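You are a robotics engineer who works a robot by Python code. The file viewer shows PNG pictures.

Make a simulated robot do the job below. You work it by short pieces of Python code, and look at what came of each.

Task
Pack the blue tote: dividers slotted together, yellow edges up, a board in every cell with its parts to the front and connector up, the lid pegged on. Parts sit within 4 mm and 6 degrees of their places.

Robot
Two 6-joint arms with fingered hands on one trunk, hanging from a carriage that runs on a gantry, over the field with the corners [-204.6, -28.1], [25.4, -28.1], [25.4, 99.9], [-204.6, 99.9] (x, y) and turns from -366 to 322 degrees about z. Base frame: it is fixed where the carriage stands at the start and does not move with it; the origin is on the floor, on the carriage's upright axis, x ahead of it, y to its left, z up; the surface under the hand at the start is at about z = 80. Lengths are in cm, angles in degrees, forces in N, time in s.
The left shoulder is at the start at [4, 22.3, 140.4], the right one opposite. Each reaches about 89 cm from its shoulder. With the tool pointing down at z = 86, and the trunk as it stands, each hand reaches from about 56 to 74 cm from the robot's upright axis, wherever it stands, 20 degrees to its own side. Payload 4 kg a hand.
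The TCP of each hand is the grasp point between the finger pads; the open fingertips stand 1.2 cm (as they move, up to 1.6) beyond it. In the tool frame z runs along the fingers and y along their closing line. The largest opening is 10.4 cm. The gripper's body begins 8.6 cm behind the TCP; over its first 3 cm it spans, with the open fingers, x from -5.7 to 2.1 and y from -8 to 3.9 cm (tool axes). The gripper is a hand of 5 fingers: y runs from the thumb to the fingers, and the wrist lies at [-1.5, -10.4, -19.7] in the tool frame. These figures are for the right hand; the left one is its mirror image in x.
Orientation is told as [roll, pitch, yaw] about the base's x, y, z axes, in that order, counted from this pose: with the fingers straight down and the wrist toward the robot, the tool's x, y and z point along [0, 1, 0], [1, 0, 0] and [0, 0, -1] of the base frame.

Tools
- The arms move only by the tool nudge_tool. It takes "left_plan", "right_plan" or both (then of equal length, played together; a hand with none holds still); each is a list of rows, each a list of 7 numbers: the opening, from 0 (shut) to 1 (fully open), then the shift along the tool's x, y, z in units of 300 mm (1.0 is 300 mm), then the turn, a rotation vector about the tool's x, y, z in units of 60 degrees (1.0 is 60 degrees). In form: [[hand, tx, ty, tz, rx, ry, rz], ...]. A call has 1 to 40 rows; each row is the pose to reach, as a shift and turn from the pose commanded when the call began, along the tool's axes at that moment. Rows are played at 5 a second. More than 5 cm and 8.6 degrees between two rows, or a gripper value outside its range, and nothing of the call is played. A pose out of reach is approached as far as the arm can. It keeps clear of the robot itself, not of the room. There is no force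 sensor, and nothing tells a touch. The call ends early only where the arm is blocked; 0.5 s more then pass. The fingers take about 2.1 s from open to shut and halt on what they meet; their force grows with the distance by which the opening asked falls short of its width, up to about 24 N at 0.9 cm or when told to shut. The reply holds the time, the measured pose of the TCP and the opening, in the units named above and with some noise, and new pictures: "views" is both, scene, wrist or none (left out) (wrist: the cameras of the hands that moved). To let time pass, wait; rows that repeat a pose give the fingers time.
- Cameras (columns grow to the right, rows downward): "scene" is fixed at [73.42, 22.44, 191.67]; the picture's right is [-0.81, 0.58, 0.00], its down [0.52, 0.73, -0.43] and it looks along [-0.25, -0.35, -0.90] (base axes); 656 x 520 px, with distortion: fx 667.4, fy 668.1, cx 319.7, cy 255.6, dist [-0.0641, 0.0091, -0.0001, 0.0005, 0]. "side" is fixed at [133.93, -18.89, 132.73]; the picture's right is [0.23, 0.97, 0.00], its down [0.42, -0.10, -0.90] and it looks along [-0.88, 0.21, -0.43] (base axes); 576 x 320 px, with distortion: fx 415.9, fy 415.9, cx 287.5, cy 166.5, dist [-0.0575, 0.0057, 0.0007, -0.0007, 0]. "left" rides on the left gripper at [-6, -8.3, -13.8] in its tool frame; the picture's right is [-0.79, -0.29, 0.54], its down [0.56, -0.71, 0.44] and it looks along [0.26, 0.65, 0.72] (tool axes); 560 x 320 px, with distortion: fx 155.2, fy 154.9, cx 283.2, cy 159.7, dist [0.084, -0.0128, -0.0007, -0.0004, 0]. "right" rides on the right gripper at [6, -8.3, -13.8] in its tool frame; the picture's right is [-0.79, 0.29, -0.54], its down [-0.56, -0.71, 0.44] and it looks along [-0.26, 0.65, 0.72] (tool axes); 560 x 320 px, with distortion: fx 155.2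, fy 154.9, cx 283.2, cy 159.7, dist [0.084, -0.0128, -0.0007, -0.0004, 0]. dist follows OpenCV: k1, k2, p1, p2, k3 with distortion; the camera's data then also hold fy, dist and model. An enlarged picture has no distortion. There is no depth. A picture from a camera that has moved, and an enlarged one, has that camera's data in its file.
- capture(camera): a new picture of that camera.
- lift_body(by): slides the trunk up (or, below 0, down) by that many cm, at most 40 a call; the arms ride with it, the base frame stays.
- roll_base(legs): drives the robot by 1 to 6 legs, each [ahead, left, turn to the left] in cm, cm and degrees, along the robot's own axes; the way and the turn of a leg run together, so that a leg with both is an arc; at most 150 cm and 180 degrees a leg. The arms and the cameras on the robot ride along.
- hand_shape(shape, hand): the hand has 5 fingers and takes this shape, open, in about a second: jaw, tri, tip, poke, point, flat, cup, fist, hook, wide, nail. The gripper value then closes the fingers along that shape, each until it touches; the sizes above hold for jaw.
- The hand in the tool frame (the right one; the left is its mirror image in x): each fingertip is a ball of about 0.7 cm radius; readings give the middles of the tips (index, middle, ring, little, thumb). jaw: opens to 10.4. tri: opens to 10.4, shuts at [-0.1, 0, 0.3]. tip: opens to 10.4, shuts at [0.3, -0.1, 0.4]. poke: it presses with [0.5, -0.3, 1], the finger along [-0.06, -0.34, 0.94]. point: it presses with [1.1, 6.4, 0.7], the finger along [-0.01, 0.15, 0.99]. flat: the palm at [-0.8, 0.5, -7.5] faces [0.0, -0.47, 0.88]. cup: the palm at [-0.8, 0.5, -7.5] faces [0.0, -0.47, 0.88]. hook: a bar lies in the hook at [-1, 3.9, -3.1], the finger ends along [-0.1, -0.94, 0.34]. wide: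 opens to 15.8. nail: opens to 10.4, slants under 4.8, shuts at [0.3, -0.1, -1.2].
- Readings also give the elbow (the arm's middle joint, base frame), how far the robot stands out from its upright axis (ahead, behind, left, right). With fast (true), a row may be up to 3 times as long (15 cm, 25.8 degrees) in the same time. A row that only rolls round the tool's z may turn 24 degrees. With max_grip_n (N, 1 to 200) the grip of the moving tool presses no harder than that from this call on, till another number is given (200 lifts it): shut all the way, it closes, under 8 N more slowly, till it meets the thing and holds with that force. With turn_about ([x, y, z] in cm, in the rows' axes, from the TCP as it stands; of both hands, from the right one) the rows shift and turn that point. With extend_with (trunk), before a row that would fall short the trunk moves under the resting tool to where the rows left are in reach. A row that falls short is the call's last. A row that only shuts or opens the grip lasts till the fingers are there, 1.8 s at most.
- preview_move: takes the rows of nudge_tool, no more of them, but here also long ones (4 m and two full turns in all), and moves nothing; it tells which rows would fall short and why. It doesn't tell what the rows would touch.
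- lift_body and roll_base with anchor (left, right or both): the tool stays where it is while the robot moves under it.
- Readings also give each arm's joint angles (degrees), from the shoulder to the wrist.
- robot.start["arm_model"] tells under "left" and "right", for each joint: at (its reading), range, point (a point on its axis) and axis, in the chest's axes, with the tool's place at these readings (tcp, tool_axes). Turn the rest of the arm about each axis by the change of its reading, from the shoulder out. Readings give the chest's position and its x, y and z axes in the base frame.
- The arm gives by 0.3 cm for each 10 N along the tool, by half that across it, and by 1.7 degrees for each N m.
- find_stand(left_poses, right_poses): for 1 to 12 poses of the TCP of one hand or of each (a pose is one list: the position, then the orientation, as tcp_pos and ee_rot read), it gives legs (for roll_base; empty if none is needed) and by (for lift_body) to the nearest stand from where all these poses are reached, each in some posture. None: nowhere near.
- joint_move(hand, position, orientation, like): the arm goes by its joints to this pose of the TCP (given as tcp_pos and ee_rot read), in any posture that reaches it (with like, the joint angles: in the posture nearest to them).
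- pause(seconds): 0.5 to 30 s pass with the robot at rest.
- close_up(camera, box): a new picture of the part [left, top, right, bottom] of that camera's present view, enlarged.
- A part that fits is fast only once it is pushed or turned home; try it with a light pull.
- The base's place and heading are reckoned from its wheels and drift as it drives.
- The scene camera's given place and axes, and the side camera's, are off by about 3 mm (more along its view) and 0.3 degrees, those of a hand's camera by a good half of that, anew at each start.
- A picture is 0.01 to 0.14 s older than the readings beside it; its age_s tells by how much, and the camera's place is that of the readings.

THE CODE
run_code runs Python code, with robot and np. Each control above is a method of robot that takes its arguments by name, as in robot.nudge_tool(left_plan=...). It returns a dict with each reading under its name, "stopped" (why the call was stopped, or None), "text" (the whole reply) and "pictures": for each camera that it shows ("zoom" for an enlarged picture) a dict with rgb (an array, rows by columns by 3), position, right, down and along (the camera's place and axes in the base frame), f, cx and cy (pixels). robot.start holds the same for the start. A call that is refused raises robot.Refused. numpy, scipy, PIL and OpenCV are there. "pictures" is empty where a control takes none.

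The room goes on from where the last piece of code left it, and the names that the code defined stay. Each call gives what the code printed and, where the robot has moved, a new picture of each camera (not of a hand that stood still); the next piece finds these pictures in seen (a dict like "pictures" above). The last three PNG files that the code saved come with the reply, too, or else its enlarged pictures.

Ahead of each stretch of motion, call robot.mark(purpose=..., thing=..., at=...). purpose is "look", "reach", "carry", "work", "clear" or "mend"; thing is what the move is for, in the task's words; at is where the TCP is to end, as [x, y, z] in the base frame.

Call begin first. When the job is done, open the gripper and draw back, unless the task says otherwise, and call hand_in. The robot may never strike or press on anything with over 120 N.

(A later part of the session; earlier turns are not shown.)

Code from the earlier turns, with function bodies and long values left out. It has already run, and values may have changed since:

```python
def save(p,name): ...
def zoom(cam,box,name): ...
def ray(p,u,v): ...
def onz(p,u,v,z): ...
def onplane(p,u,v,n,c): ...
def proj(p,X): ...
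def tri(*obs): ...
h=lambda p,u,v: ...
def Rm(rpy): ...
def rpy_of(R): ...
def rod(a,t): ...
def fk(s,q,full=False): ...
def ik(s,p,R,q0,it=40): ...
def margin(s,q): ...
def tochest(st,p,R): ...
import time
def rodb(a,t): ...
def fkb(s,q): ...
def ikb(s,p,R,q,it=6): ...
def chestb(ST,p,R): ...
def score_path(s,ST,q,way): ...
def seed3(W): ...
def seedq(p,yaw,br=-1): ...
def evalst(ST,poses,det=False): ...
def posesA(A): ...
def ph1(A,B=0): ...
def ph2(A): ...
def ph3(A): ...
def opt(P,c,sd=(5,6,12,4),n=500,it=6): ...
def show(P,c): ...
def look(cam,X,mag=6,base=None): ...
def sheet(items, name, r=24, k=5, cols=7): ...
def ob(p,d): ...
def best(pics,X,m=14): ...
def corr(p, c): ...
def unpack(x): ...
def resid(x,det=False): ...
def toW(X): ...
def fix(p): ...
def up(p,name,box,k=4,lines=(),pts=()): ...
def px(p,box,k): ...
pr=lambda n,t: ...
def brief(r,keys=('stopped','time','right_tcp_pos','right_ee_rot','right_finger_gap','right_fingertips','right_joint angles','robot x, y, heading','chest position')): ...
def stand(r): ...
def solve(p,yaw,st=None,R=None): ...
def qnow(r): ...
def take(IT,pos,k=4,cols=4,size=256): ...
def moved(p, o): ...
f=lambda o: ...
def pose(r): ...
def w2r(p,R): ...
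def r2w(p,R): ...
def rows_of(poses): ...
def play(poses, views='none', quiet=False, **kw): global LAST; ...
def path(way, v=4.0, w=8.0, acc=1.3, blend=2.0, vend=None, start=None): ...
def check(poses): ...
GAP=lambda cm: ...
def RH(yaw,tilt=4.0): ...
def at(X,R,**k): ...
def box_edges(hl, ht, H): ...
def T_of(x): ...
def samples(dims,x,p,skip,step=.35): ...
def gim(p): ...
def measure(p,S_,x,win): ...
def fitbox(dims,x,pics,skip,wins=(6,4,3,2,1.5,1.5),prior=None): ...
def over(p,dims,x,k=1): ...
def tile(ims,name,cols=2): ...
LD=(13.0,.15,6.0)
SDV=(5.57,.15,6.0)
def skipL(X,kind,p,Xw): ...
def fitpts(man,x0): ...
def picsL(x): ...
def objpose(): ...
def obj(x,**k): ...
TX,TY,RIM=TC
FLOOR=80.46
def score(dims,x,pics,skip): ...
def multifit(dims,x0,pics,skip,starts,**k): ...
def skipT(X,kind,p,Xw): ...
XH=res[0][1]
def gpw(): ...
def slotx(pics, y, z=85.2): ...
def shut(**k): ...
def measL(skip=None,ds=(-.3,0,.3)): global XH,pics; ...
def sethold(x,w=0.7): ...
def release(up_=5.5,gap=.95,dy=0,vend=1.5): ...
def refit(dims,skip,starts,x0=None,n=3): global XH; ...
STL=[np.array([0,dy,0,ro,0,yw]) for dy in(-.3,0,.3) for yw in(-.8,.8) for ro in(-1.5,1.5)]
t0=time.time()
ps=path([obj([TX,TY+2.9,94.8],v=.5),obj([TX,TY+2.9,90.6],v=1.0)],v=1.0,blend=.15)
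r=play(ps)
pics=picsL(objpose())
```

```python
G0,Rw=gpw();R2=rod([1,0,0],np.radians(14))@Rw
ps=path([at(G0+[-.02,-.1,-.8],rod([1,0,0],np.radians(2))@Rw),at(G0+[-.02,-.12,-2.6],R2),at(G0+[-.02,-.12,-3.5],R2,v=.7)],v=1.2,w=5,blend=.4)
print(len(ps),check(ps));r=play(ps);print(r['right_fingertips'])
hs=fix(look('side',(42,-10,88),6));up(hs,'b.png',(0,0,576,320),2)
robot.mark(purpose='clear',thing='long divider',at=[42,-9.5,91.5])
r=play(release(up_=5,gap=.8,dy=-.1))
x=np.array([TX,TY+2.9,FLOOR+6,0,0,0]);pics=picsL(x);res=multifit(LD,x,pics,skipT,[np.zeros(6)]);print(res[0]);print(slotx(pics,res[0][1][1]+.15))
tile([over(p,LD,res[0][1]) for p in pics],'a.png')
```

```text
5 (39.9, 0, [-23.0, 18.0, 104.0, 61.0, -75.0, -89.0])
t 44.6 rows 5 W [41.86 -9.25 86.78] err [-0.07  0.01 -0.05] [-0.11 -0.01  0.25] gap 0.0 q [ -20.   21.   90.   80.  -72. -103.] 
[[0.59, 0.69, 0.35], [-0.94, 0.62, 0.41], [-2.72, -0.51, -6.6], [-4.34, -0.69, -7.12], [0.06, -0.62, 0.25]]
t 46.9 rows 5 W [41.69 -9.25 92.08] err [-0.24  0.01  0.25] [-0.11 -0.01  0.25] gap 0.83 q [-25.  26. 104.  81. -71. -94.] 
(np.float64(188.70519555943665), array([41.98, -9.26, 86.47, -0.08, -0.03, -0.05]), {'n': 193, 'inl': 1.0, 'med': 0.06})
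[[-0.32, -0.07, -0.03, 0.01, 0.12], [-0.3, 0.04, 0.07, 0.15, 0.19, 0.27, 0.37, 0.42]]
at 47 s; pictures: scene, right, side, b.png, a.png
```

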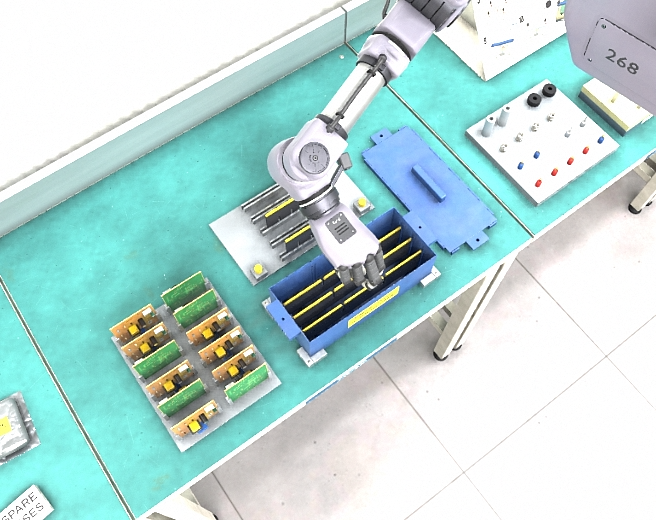

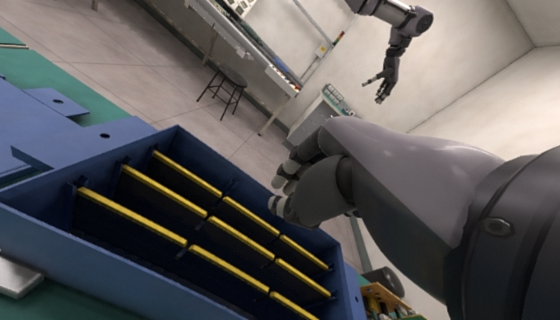

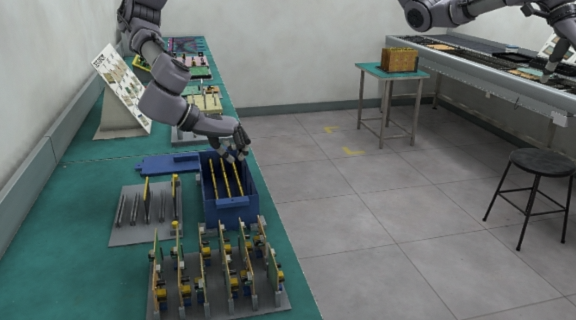

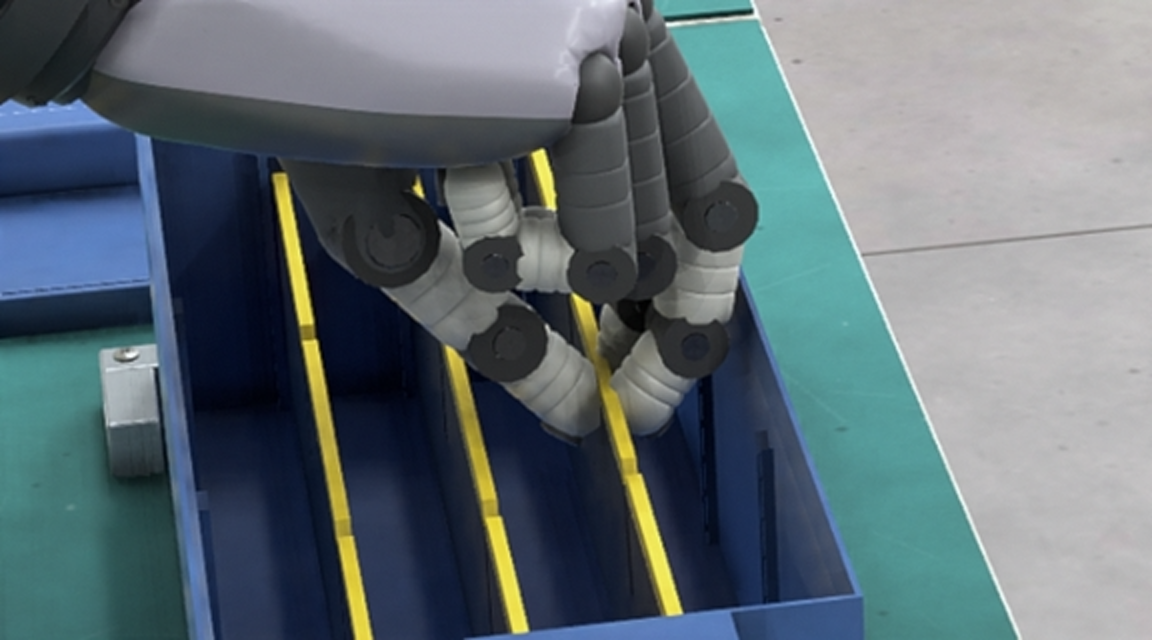

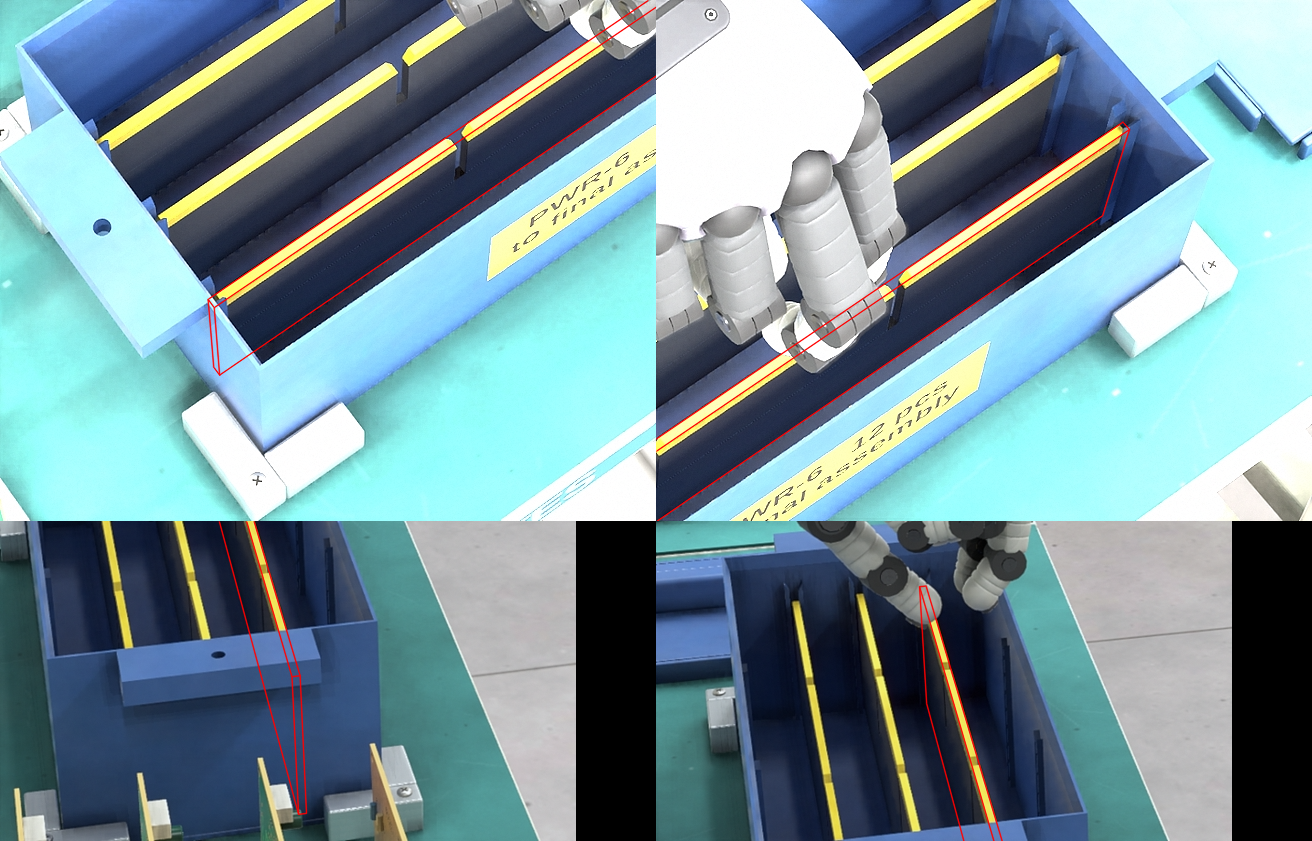

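```python
robot.mark(purpose='reach',thing='short divider',at=[42,-24.7,86.4])
RP=RH(94,4.8);y=-24.73;xs0=TX+.02
ps=path([at([xs0,-18,92],RP),at([xs0,y,90.5],RP),at([xs0,y,87.6],RP,v=1.6,g=GAP(1.0)),at([xs0,y,86.05],RP,v=.9)],v=4,blend=1.2)
print(len(ps),check(ps));r=play(ps)
hs=fix(look('side',(42,-25,87),6));up(hs,'b.png',(0,0,576,320),1)
r=shut();print(r['right_fingertips'])
robot.mark(purpose='carry',thing='short divider',at=[46.4,-12.2,87.7])
sethold([xs0,y,86.55+.1,0,0,0])
ps=path([obj([xs0,y,88.5],v=1.2),obj([xs0,y,93.5]),obj([xs0+1,y+2,96.2,0,0,-18]),obj([TX+4.45,TY-.5,96.2,0,0,-87]),obj([TX+4.45,TY,95.1,0,0,-90])],v=4,blend=1.5)
print(len(ps),check(ps));r=play(ps);print(r['right_fingertips'])
def skipS(X,kind,p,Xw):
    if kind=='top' and -2<X[0]<2.2: return True
    if Xw[2]<RIM:
        o=p['position'];Y=Xw+(o-Xw)*(RIM-Xw[2])/(o[2]-Xw[2])
        return Y[0]>TX+13.1 or Y[1]>TY+5.6 or (Xw[2]<87.7 and kind=='end') or Xw[2]<86.5
    return False
def picsS(x,dz=-3): return [fix(look(c,x[:3]+[0,0,dz],6)) for c in('scene','side')]
pics=picsS(objpose())
STS=[np.array([dx,0,0,0,0,0]) for dx in(-.3,0,.3)]+[np.array([0,dy,0,0,0,0]) for dy in(-.25,.25)]
refit(SDV,skipS,STS)
tile([over(p,SDV,XH,2) for p in pics],'a.png',1)
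```

```text
10 (36.5, 4, [-30.0, 42.0, 101.0, 84.0, -64.0, -93.0])
t 49.4 rows 10 W [ 41.84 -24.69  86.44] err [-0.16  0.02  0.04] [ 0.01 -0.2   0.14] gap 1.03 q [ -24.   37.   87.   84.  -67. -104.] 
t 50.7 rows 1 W [ 41.88 -24.71  86.39] err [-0.12 -0.   -0.01] [-0.09 -0.21  0.14] gap 0.12 q [ -24.   37.   87.   84.  -67. -104.] 
[[0.58, 0.57, 0.37], [-0.97, 0.4, 0.39], [-2.59, -0.65, -6.11], [-4.2, -0.87, -6.64], [0.0, -0.74, 0.28]]
16 (18.1, 15, [-37.0, -5.0, 115.0, -10.0, -37.0, 10.0])
t 54.4 rows 16 W [ 46.48 -12.16  94.67] err [ 0.03 -0.06 -0.17] [-0.11  0.09 -0.05] gap 0.11 q [-37.  -5. 115. -11. -37.   9.] 
[[0.58, 0.57, 0.37], [-1.0, 0.64, 0.31], [-2.73, -0.48, -6.52], [-4.3, -0.81, -7.07], [0.0, -0.74, 0.28]]
141 [ 46.49 -12.39  94.95  -0.53  -0.18 -89.6 ] [ 0.06 -0.2  -0.15 -0.53 -0.18  0.4 ] {'n': 120, 'inl': 0.98, 'med': 0.19}
141 [ 46.49 -12.39  94.95  -0.53  -0.18 -89.6 ] [ 0.06 -0.2  -0.15 -0.53 -0.18  0.4 ] {'n': 120, 'inl': 0.98, 'med': 0.19}
120 [ 46.38 -12.39  94.9   -0.46  -0.21 -89.7 ] [-0.06 -0.2  -0.2  -0.46 -0.21  0.3 ] {'n': 95, 'inl': 0.94, 'med': 0.1}
at 54 s; pictures: scene, right, side, b.png, a.png
```

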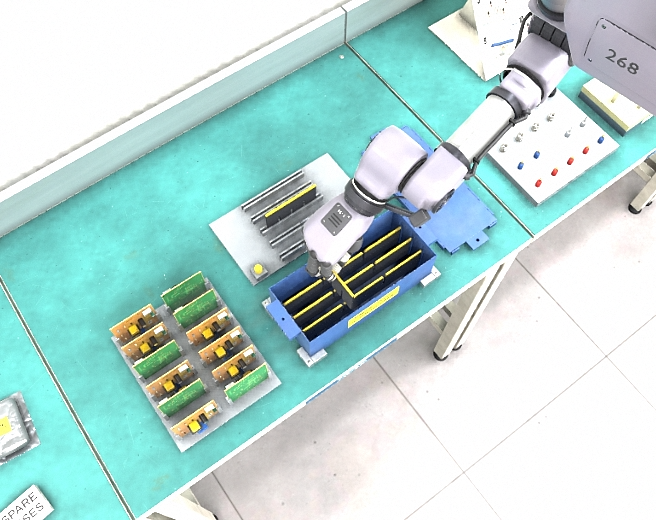

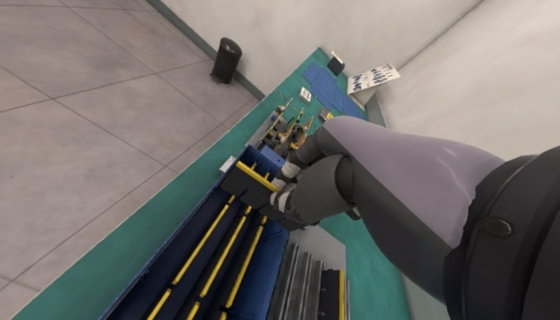

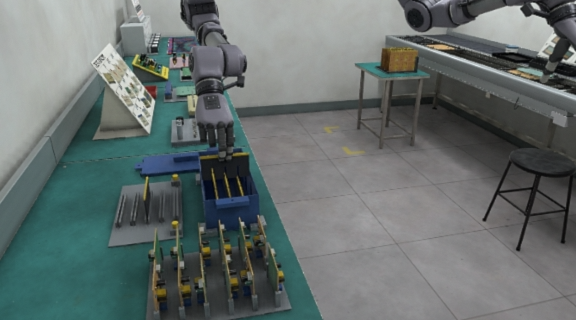

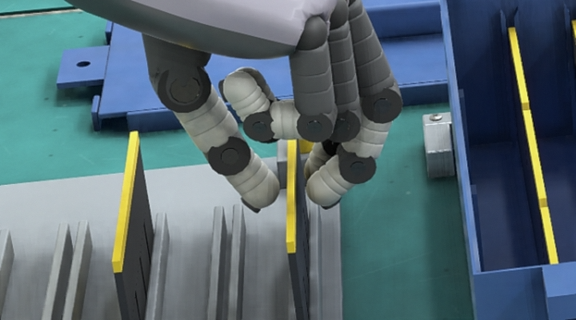

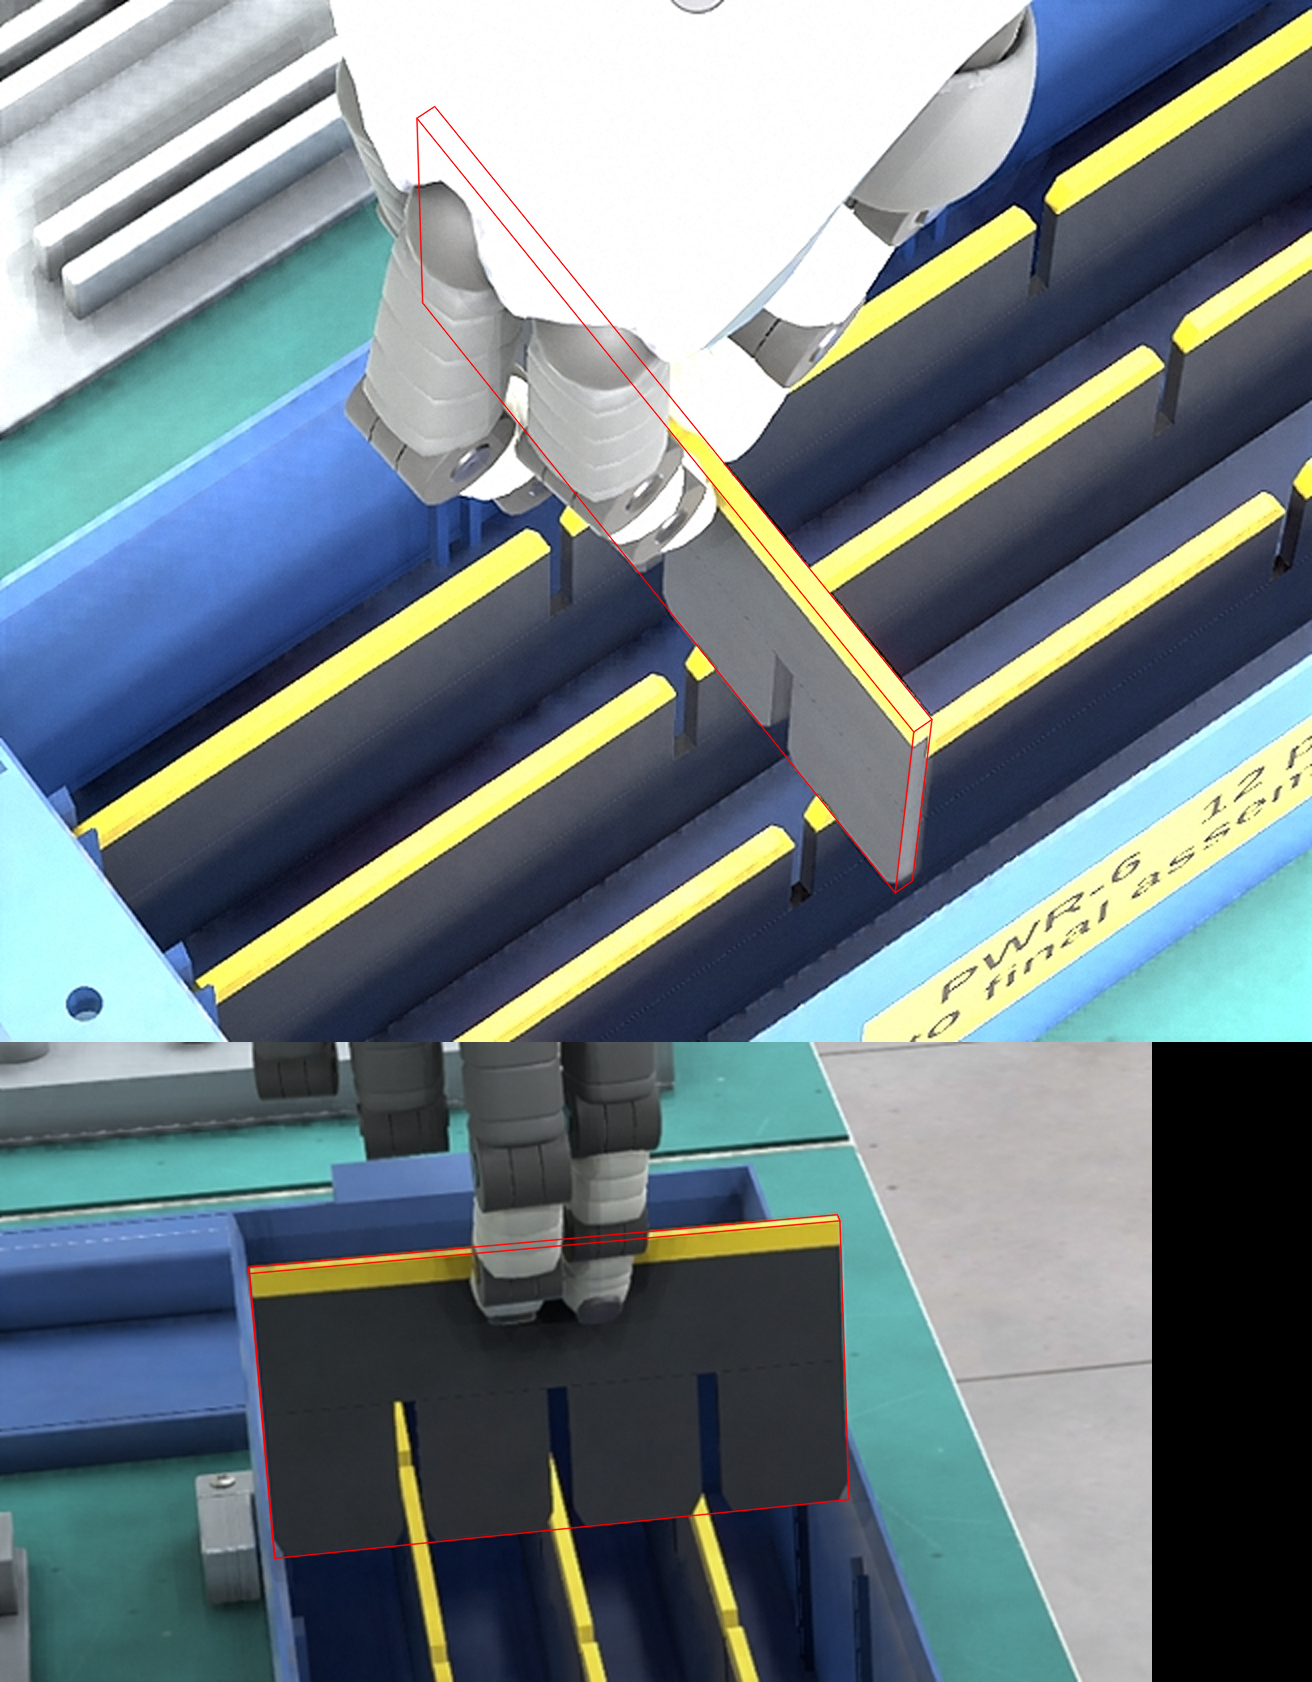

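```python
sethold(XH);xt=TX+4.41
ps=path([obj([xt,TY,94.7,0,0,-90],v=.5),obj([xt,TY,90.2,0,0,-90],v=1.0)],v=1.0,blend=.15)
print(len(ps),check(ps));r=play(ps)
pics=picsS(objpose());refit(SDV,skipS,STS);tile([over(p,SDV,XH,2) for p in pics],'a.png',1)
```

```text
6 (17.9, 0, [-37.0, -5.0, 114.0, -11.0, -36.0, 10.0])
t 56.0 rows 6 W [ 46.39 -11.84  89.96] err [ 0.01  0.1  -0.01] [-0.13 -0.06 -0.11] gap 0.1 q [-34.  -4. 104. -14. -28.  14.] 
48 [ 46.46 -12.27  90.18   8.3   -7.42 -89.4 ] [ 0.07 -0.09 -0.02  8.3  -7.42  0.6 ] {'n': 40, 'inl': 0.95, 'med': 0.04}
45 [ 46.72 -12.28  90.14   7.21  -6.15 -89.8 ] [ 0.33 -0.09 -0.06  7.21 -6.15  0.2 ] {'n': 39, 'inl': 0.95, 'med': 0.1}
45 [ 46.78 -12.27  90.31   0.5    0.46 -89.8 ] [ 0.39 -0.09  0.11  0.5   0.46  0.2 ] {'n': 40, 'inl': 0.97, 'med': 0.05}
at 56 s; pictures: scene, right, side, a.png
```

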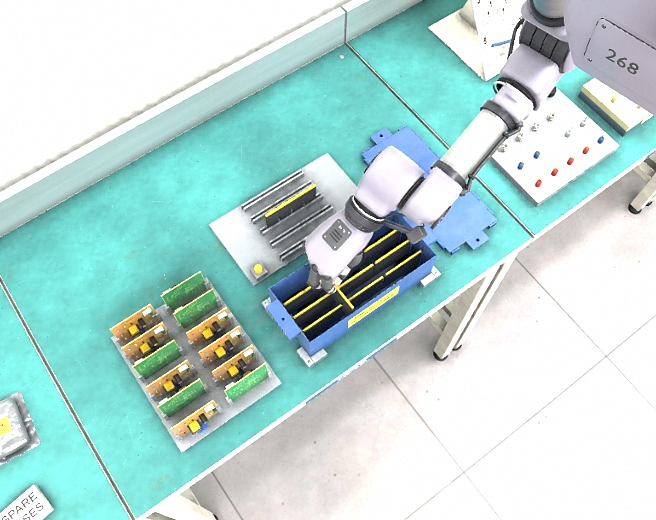

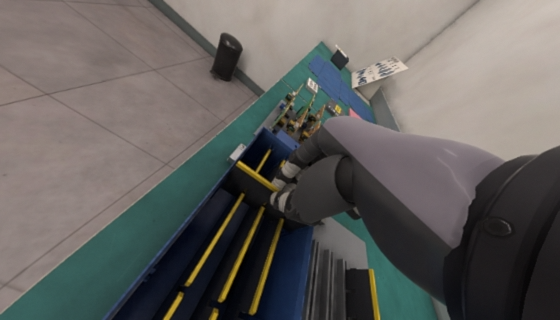

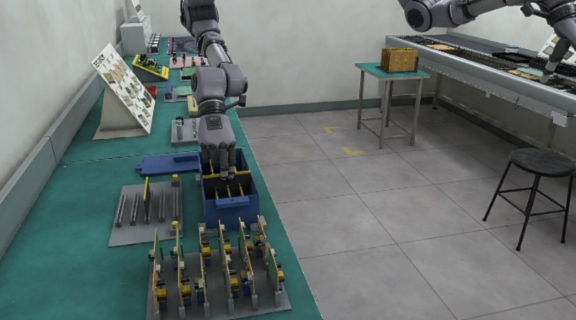

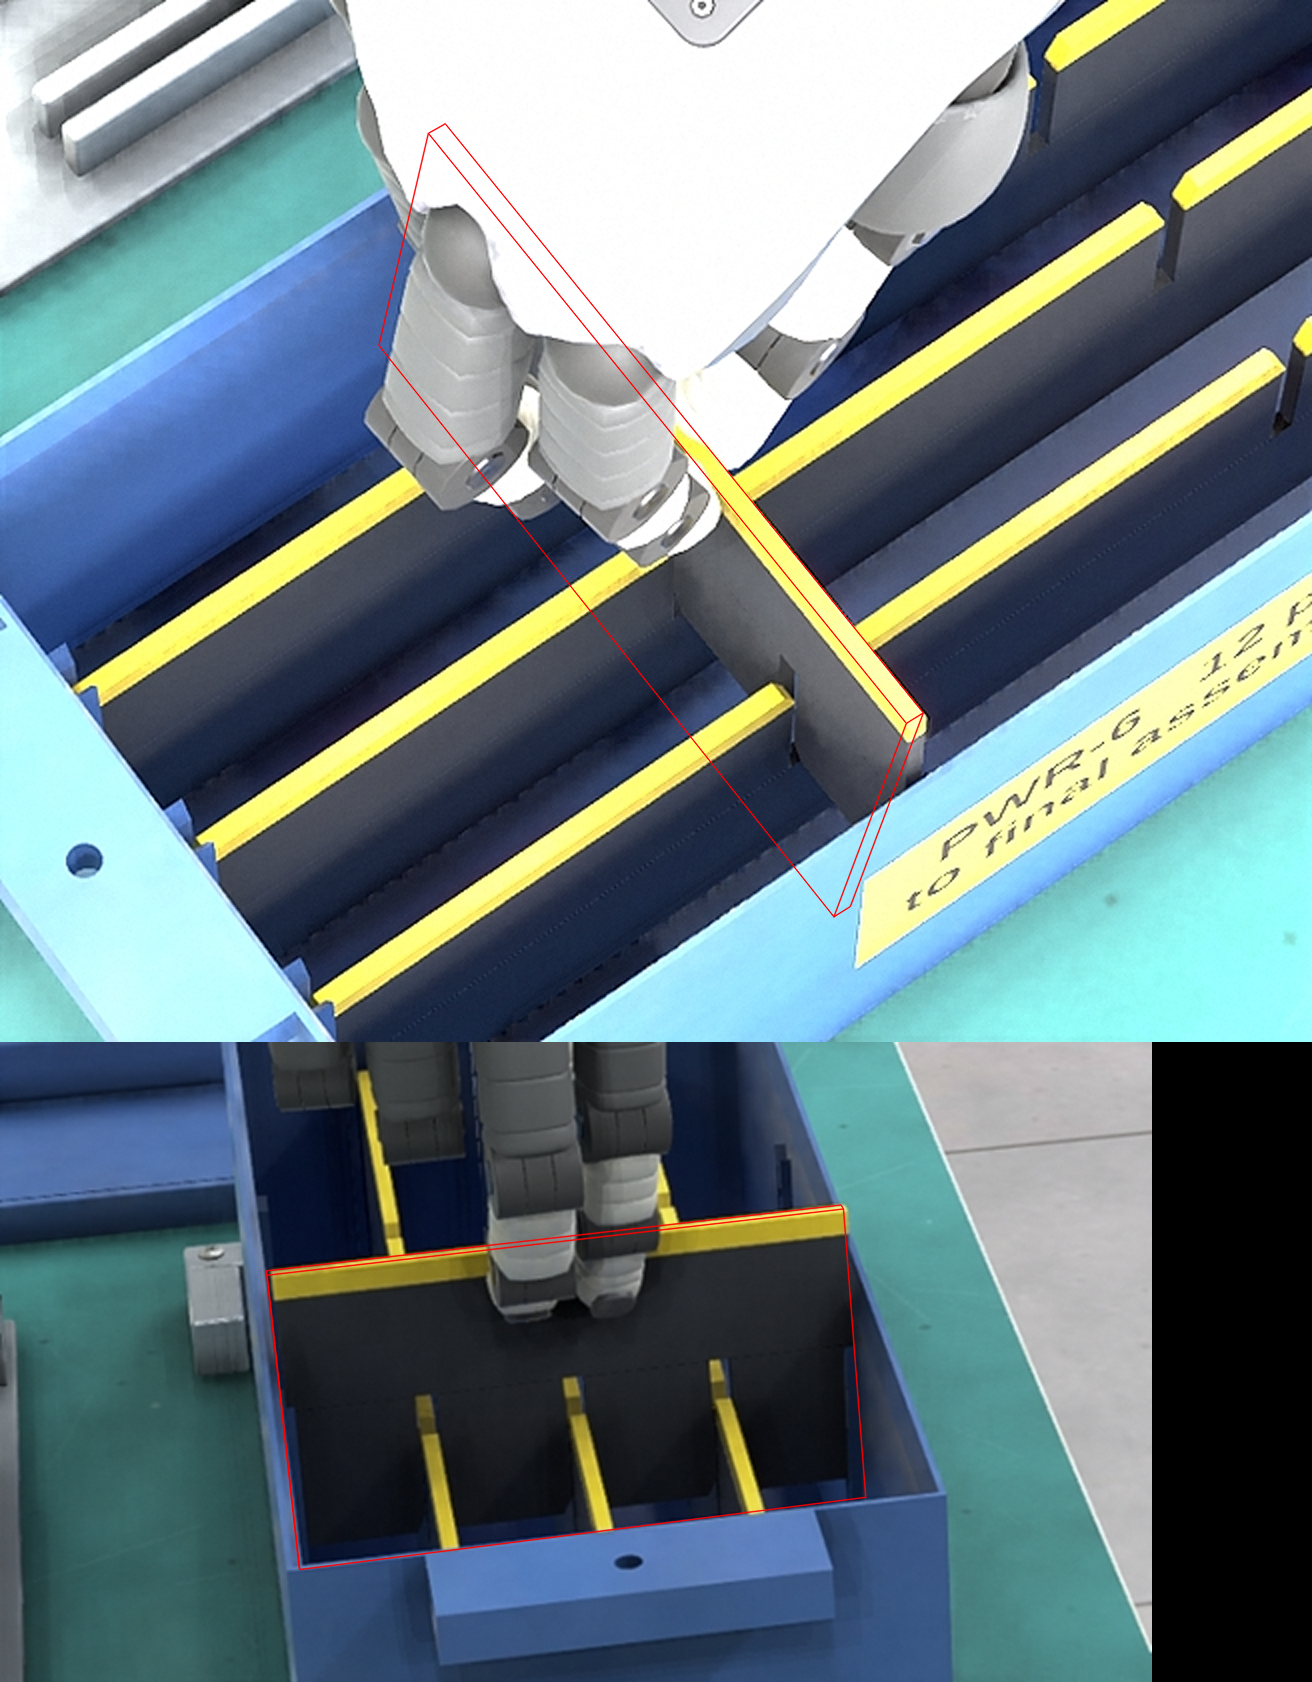

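```python
p=pics[1];X=onplane(p,525/2,(1321-1042)/2,[1,0,0],47.6);print(X)
G0,Rw=gpw();print(G0)
dz=2.15
ps=path([at(G0+[-.04,0,-dz],Rw,v=.6)],v=.6)
print(len(ps),check(ps));r=play(ps);print(r['right_fingertips'])
hs=fix(look('side',(46,-12,87),6));up(hs,'b.png',(0,0,576,320),2)
robot.mark(purpose='clear',thing='short divider',at=[46.4,-12.2,92])
r=play(release(up_=4.3,gap=.95))
x=np.array([xt,TY,FLOOR+6,0,0,-90]);pics=picsS(x,0);tile([over(p,SDV,x,2) for p in pics],'a.png',1)
```

```text
[ 47.6  -13.08  89.06]
[ 46.36 -11.93  89.62]
4 (19.1, 0, [-34.0, -4.0, 102.0, -14.0, -27.0, 15.0])
t 57.2 rows 4 W [ 46.31 -11.92  87.68] err [-0.03  0.02 -0.14] [-0.24  0.04 -0.02] gap 0.04 q [-33.  -4.  98. -16. -24.  17.] 
[[0.58, 0.57, 0.37], [-1.0, 0.64, 0.31], [-2.72, -0.37, -6.62], [-4.32, -0.7, -7.11], [0.0, -0.74, 0.28]]
t 59.3 rows 4 W [ 46.34 -11.97  92.1 ] err [ 0.   -0.03 -0.02] [-0.13 -0.06 -0.11] gap 0.8 q [-36.  -5. 109. -12. -32.  12.]
at 59 s; pictures: scene, right, side, b.png, a.png
```

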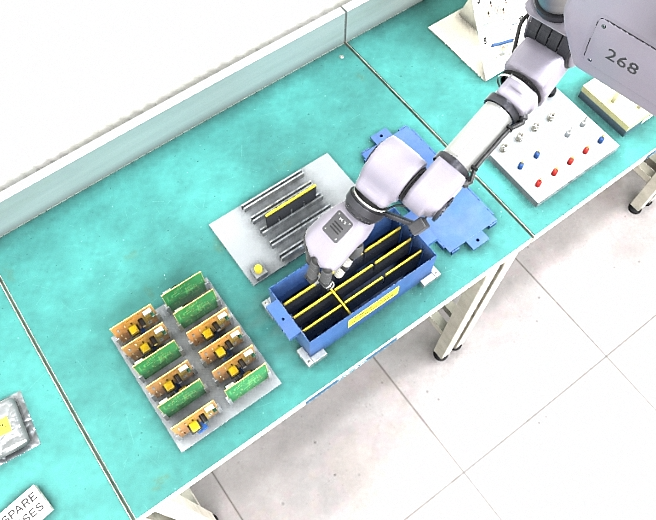

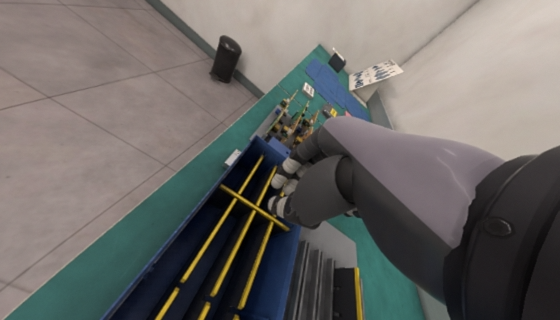

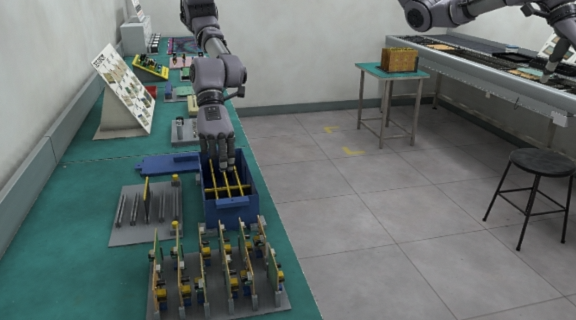

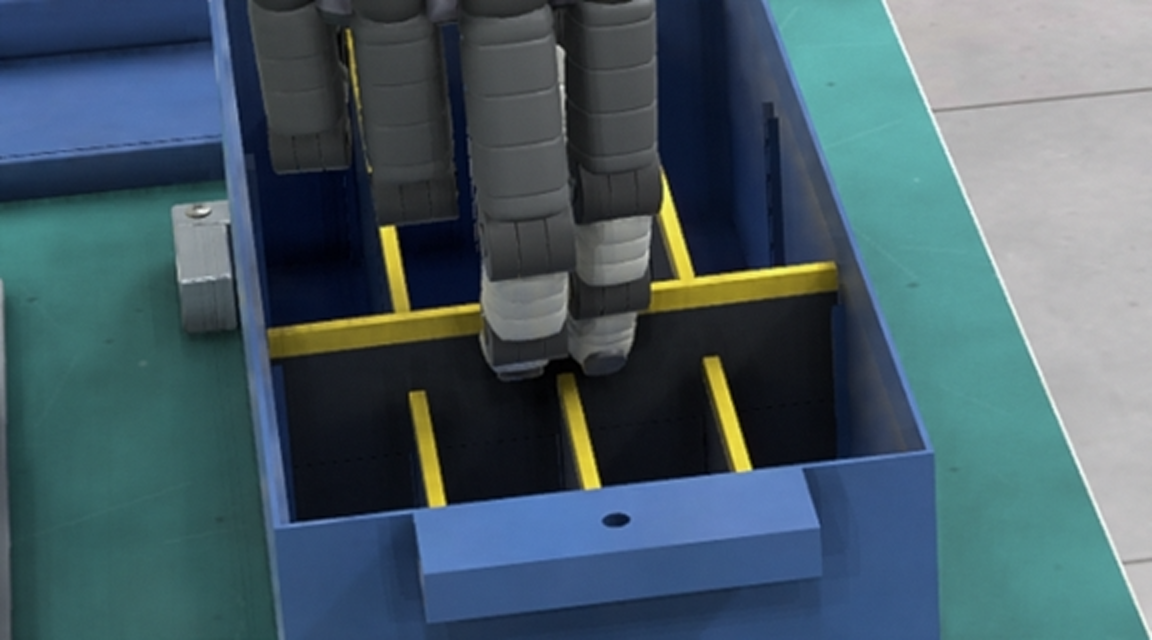

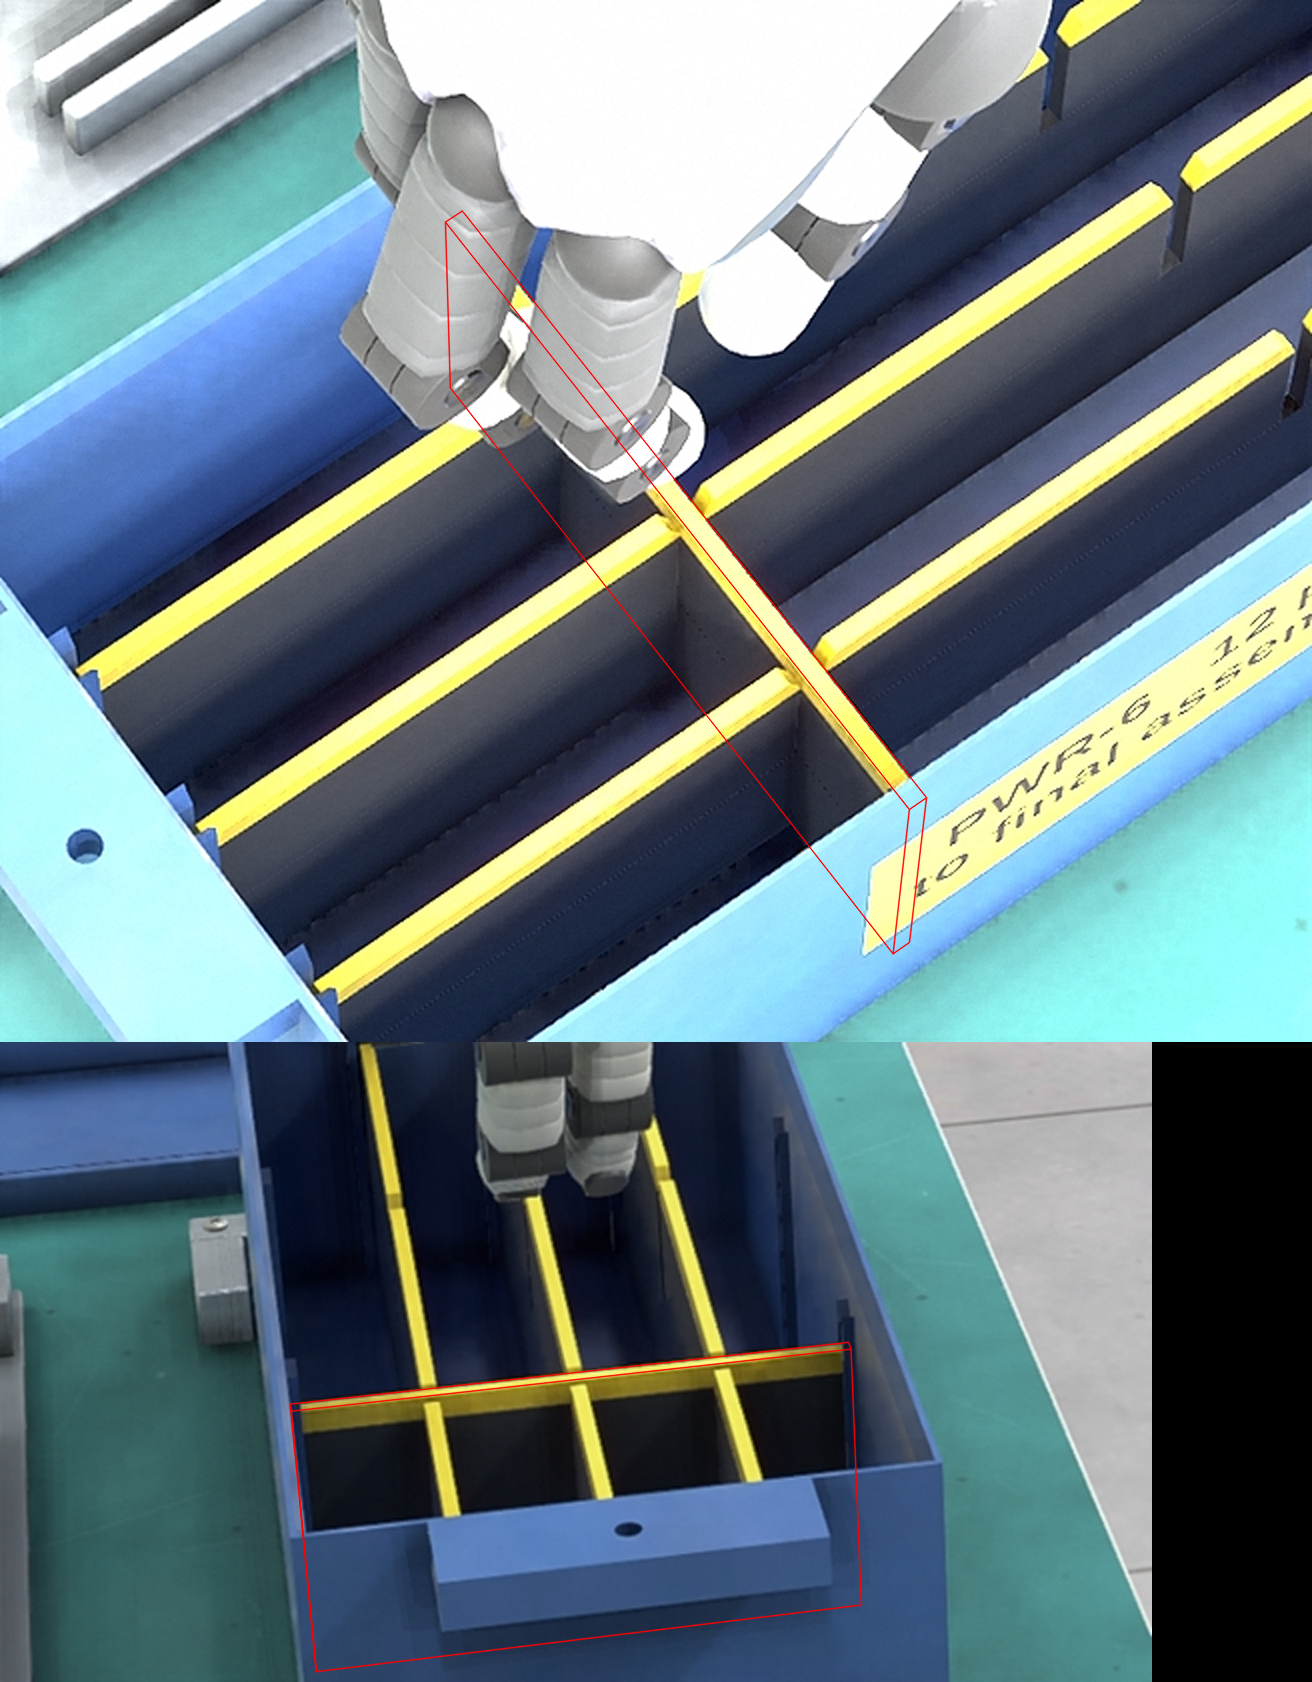

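```python
robot.mark(purpose='reach',thing='short divider',at=[42,-31.1,86.4])
RP=RH(94,4.8);y=-31.11;xs0=TX+.05
ps=path([at([xs0,y+1,91],RH(88,4.8)),at([xs0,y,89.3],RP),at([xs0,y,87.6],RP,v=1.6,g=GAP(1.0)),at([xs0,y,86.05],RP,v=.9)],v=4,blend=1.0)
print(len(ps),check(ps));r=play(ps)
hs=fix(look('side',(42,-31,87),6));up(hs,'b.png',(0,0,576,320),1)
r=shut();print(r['right_fingertips'])
robot.mark(purpose='carry',thing='short divider',at=[37.5,-12.2,87.5])
sethold([TX+.02,y,86.55+.1,0,0,0]);xt=TX-4.47
ps=path([obj([TX,y,88.5],v=1.2),obj([TX,y,93]),obj([TX-1,y+4,96,0,0,-20]),obj([xt,TY-.5,96,0,0,-87]),obj([xt,TY+.1,95.1,0,0,-90])],v=4,blend=1.5)
print(len(ps),check(ps));r=play(ps);print(r['right_fingertips'])
pics=picsS(objpose());refit(SDV,skipS,STS);tile([over(p,SDV,XH,2) for p in pics],'a.png',1)
```

```text
16 (20.4, 0, [-36.0, -3.0, 110.0, -8.0, -32.0, 9.0])
t 63.0 rows 16 W [ 42.06 -31.2   86.41] err [ 0.03 -0.11  0.01] [-0.   -0.    0.16] gap 0.89 q [ -22.   42.   76.   93.  -69. -114.] 
t 63.9 rows 1 W [ 42.02 -31.21  86.42] err [-0.01 -0.12  0.02] [-0.01  0.1   0.07] gap 0.0 q [ -22.   42.   77.   93.  -69. -114.] 
[[0.6, 0.64, 0.44], [-1.03, 0.62, 0.32], [-2.58, -0.7, -5.82], [-4.14, -0.94, -6.3], [0.03, -0.63, 0.29]]
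16 (10.9, 8, [-55.0, 45.0, 120.0, 55.0, -20.0, -36.0])
t 67.6 rows 16 W [ 37.38 -12.3   94.69] err [-0.07 -0.19 -0.17] [0.2  0.01 0.18] gap 0.0 q [-51. -10. 119. -11. -26.   6.] 
[[0.6, 0.64, 0.44], [-1.03, 0.62, 0.32], [-2.64, -0.48, -6.59], [-4.29, -0.78, -7.13], [-0.04, -0.59, 0.29]]
130 [ 37.42 -12.56  94.92  -0.65  -0.83 -88.83] [-0.09 -0.47 -0.18 -0.65 -0.83  1.17] {'n': 119, 'inl': 0.91, 'med': 0.22}
117 [ 37.31 -12.58  94.87  -0.32  -0.4  -90.13] [-0.2  -0.49 -0.23 -0.32 -0.4  -0.13] {'n': 113, 'inl': 0.83, 'med': 0.19}
109 [ 37.64 -12.53  94.94  -1.4   -1.04 -89.61] [ 0.13 -0.44 -0.16 -1.4  -1.04  0.39] {'n': 111, 'inl': 0.73, 'med': 0.35}
at 68 s; pictures: scene, right, side, b.png, a.png
```

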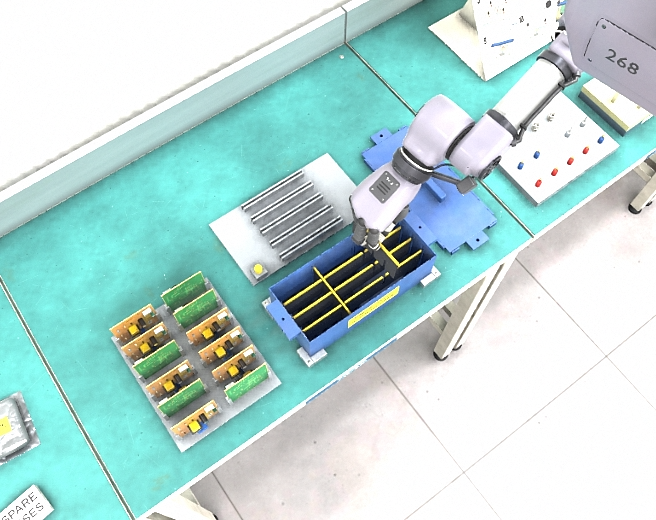

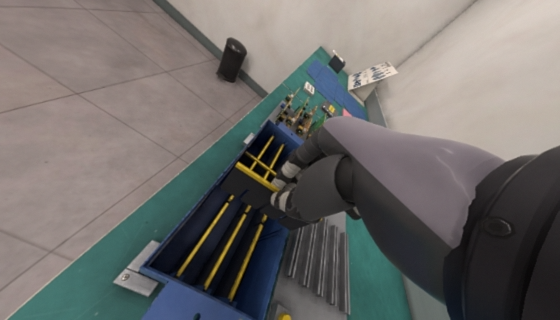

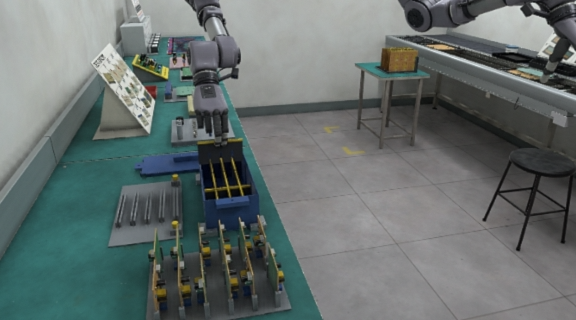

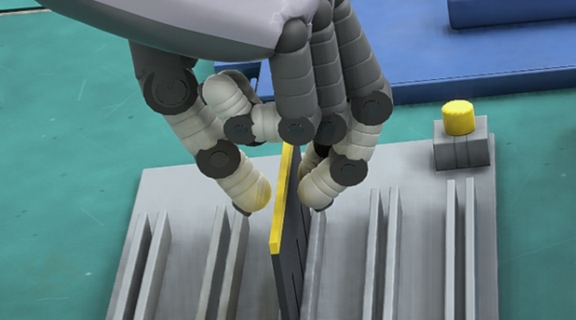

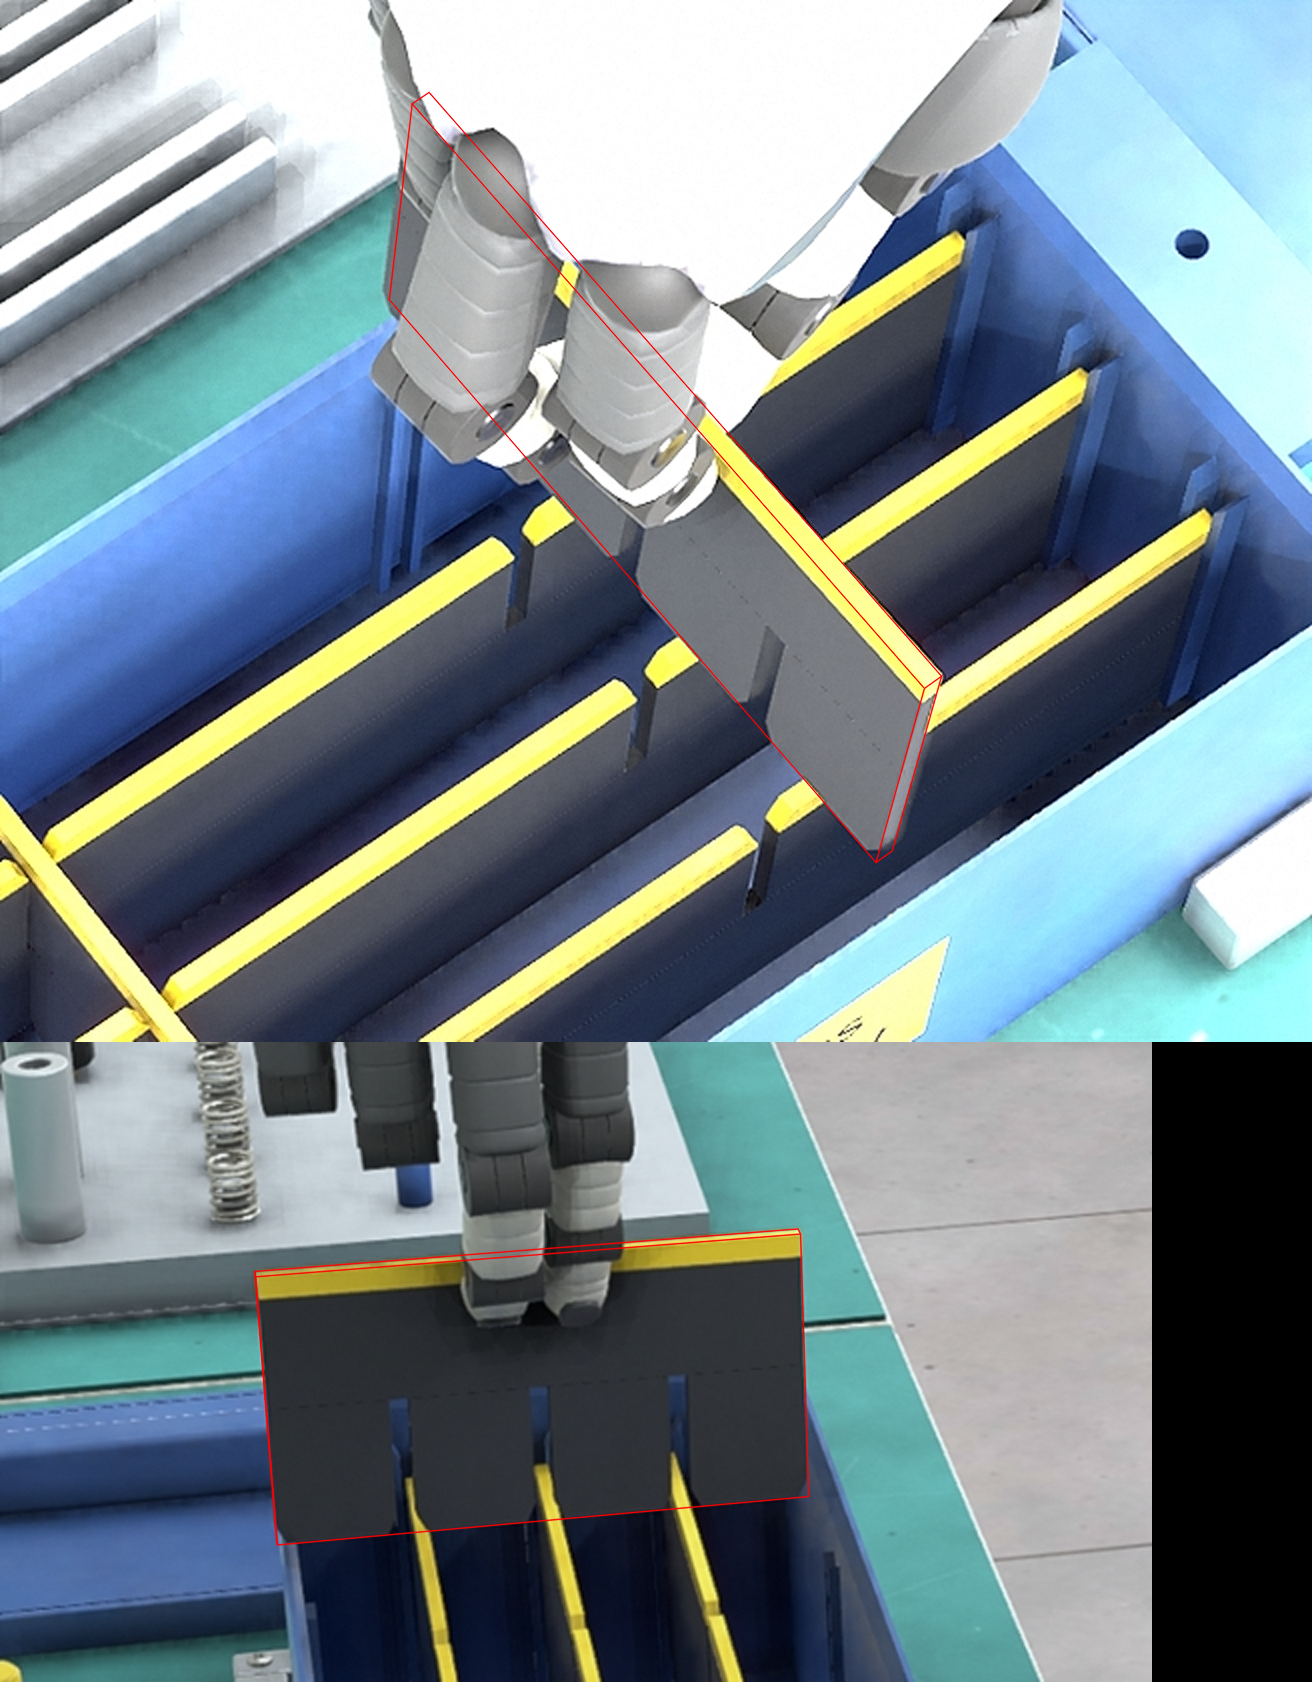

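```python
XH[5]-=.2;sethold(XH)
ps=path([obj([xt,TY,94.95,0,0,-90],v=.4),obj([xt,TY,90.2,0,0,-90],v=1.0)],v=1.0,blend=.1)
print(len(ps),check(ps));r=play(ps)
pics=picsS(objpose());XH,info=fitbox(SDV,objpose(),pics,skipS,prior=np.array([.2,.2,.2,.3,.3,.3]));print(XH,XH-objpose(),info);tile([over(p,SDV,XH,2) for p in pics],'a.png',1)
```

```text
6 (12.7, 0, [-50.0, -10.0, 118.0, -11.0, -26.0, 7.0])
t 68.1 rows 6 W [ 37.54 -12.25  94.71] err [ 0.04 -0.38  4.68] [-0.84 -0.31  0.84] gap 0.0 q [-51. -10. 118. -11. -26.   6.] 
[ 37.61 -12.26  90.15   0.05   0.03 -89.88] [ 0.1  -0.07 -0.05  0.05  0.03  0.12] {'n': 14, 'inl': 0.93, 'med': 0.35}
at 68 s; pictures: scene, side, a.png
```

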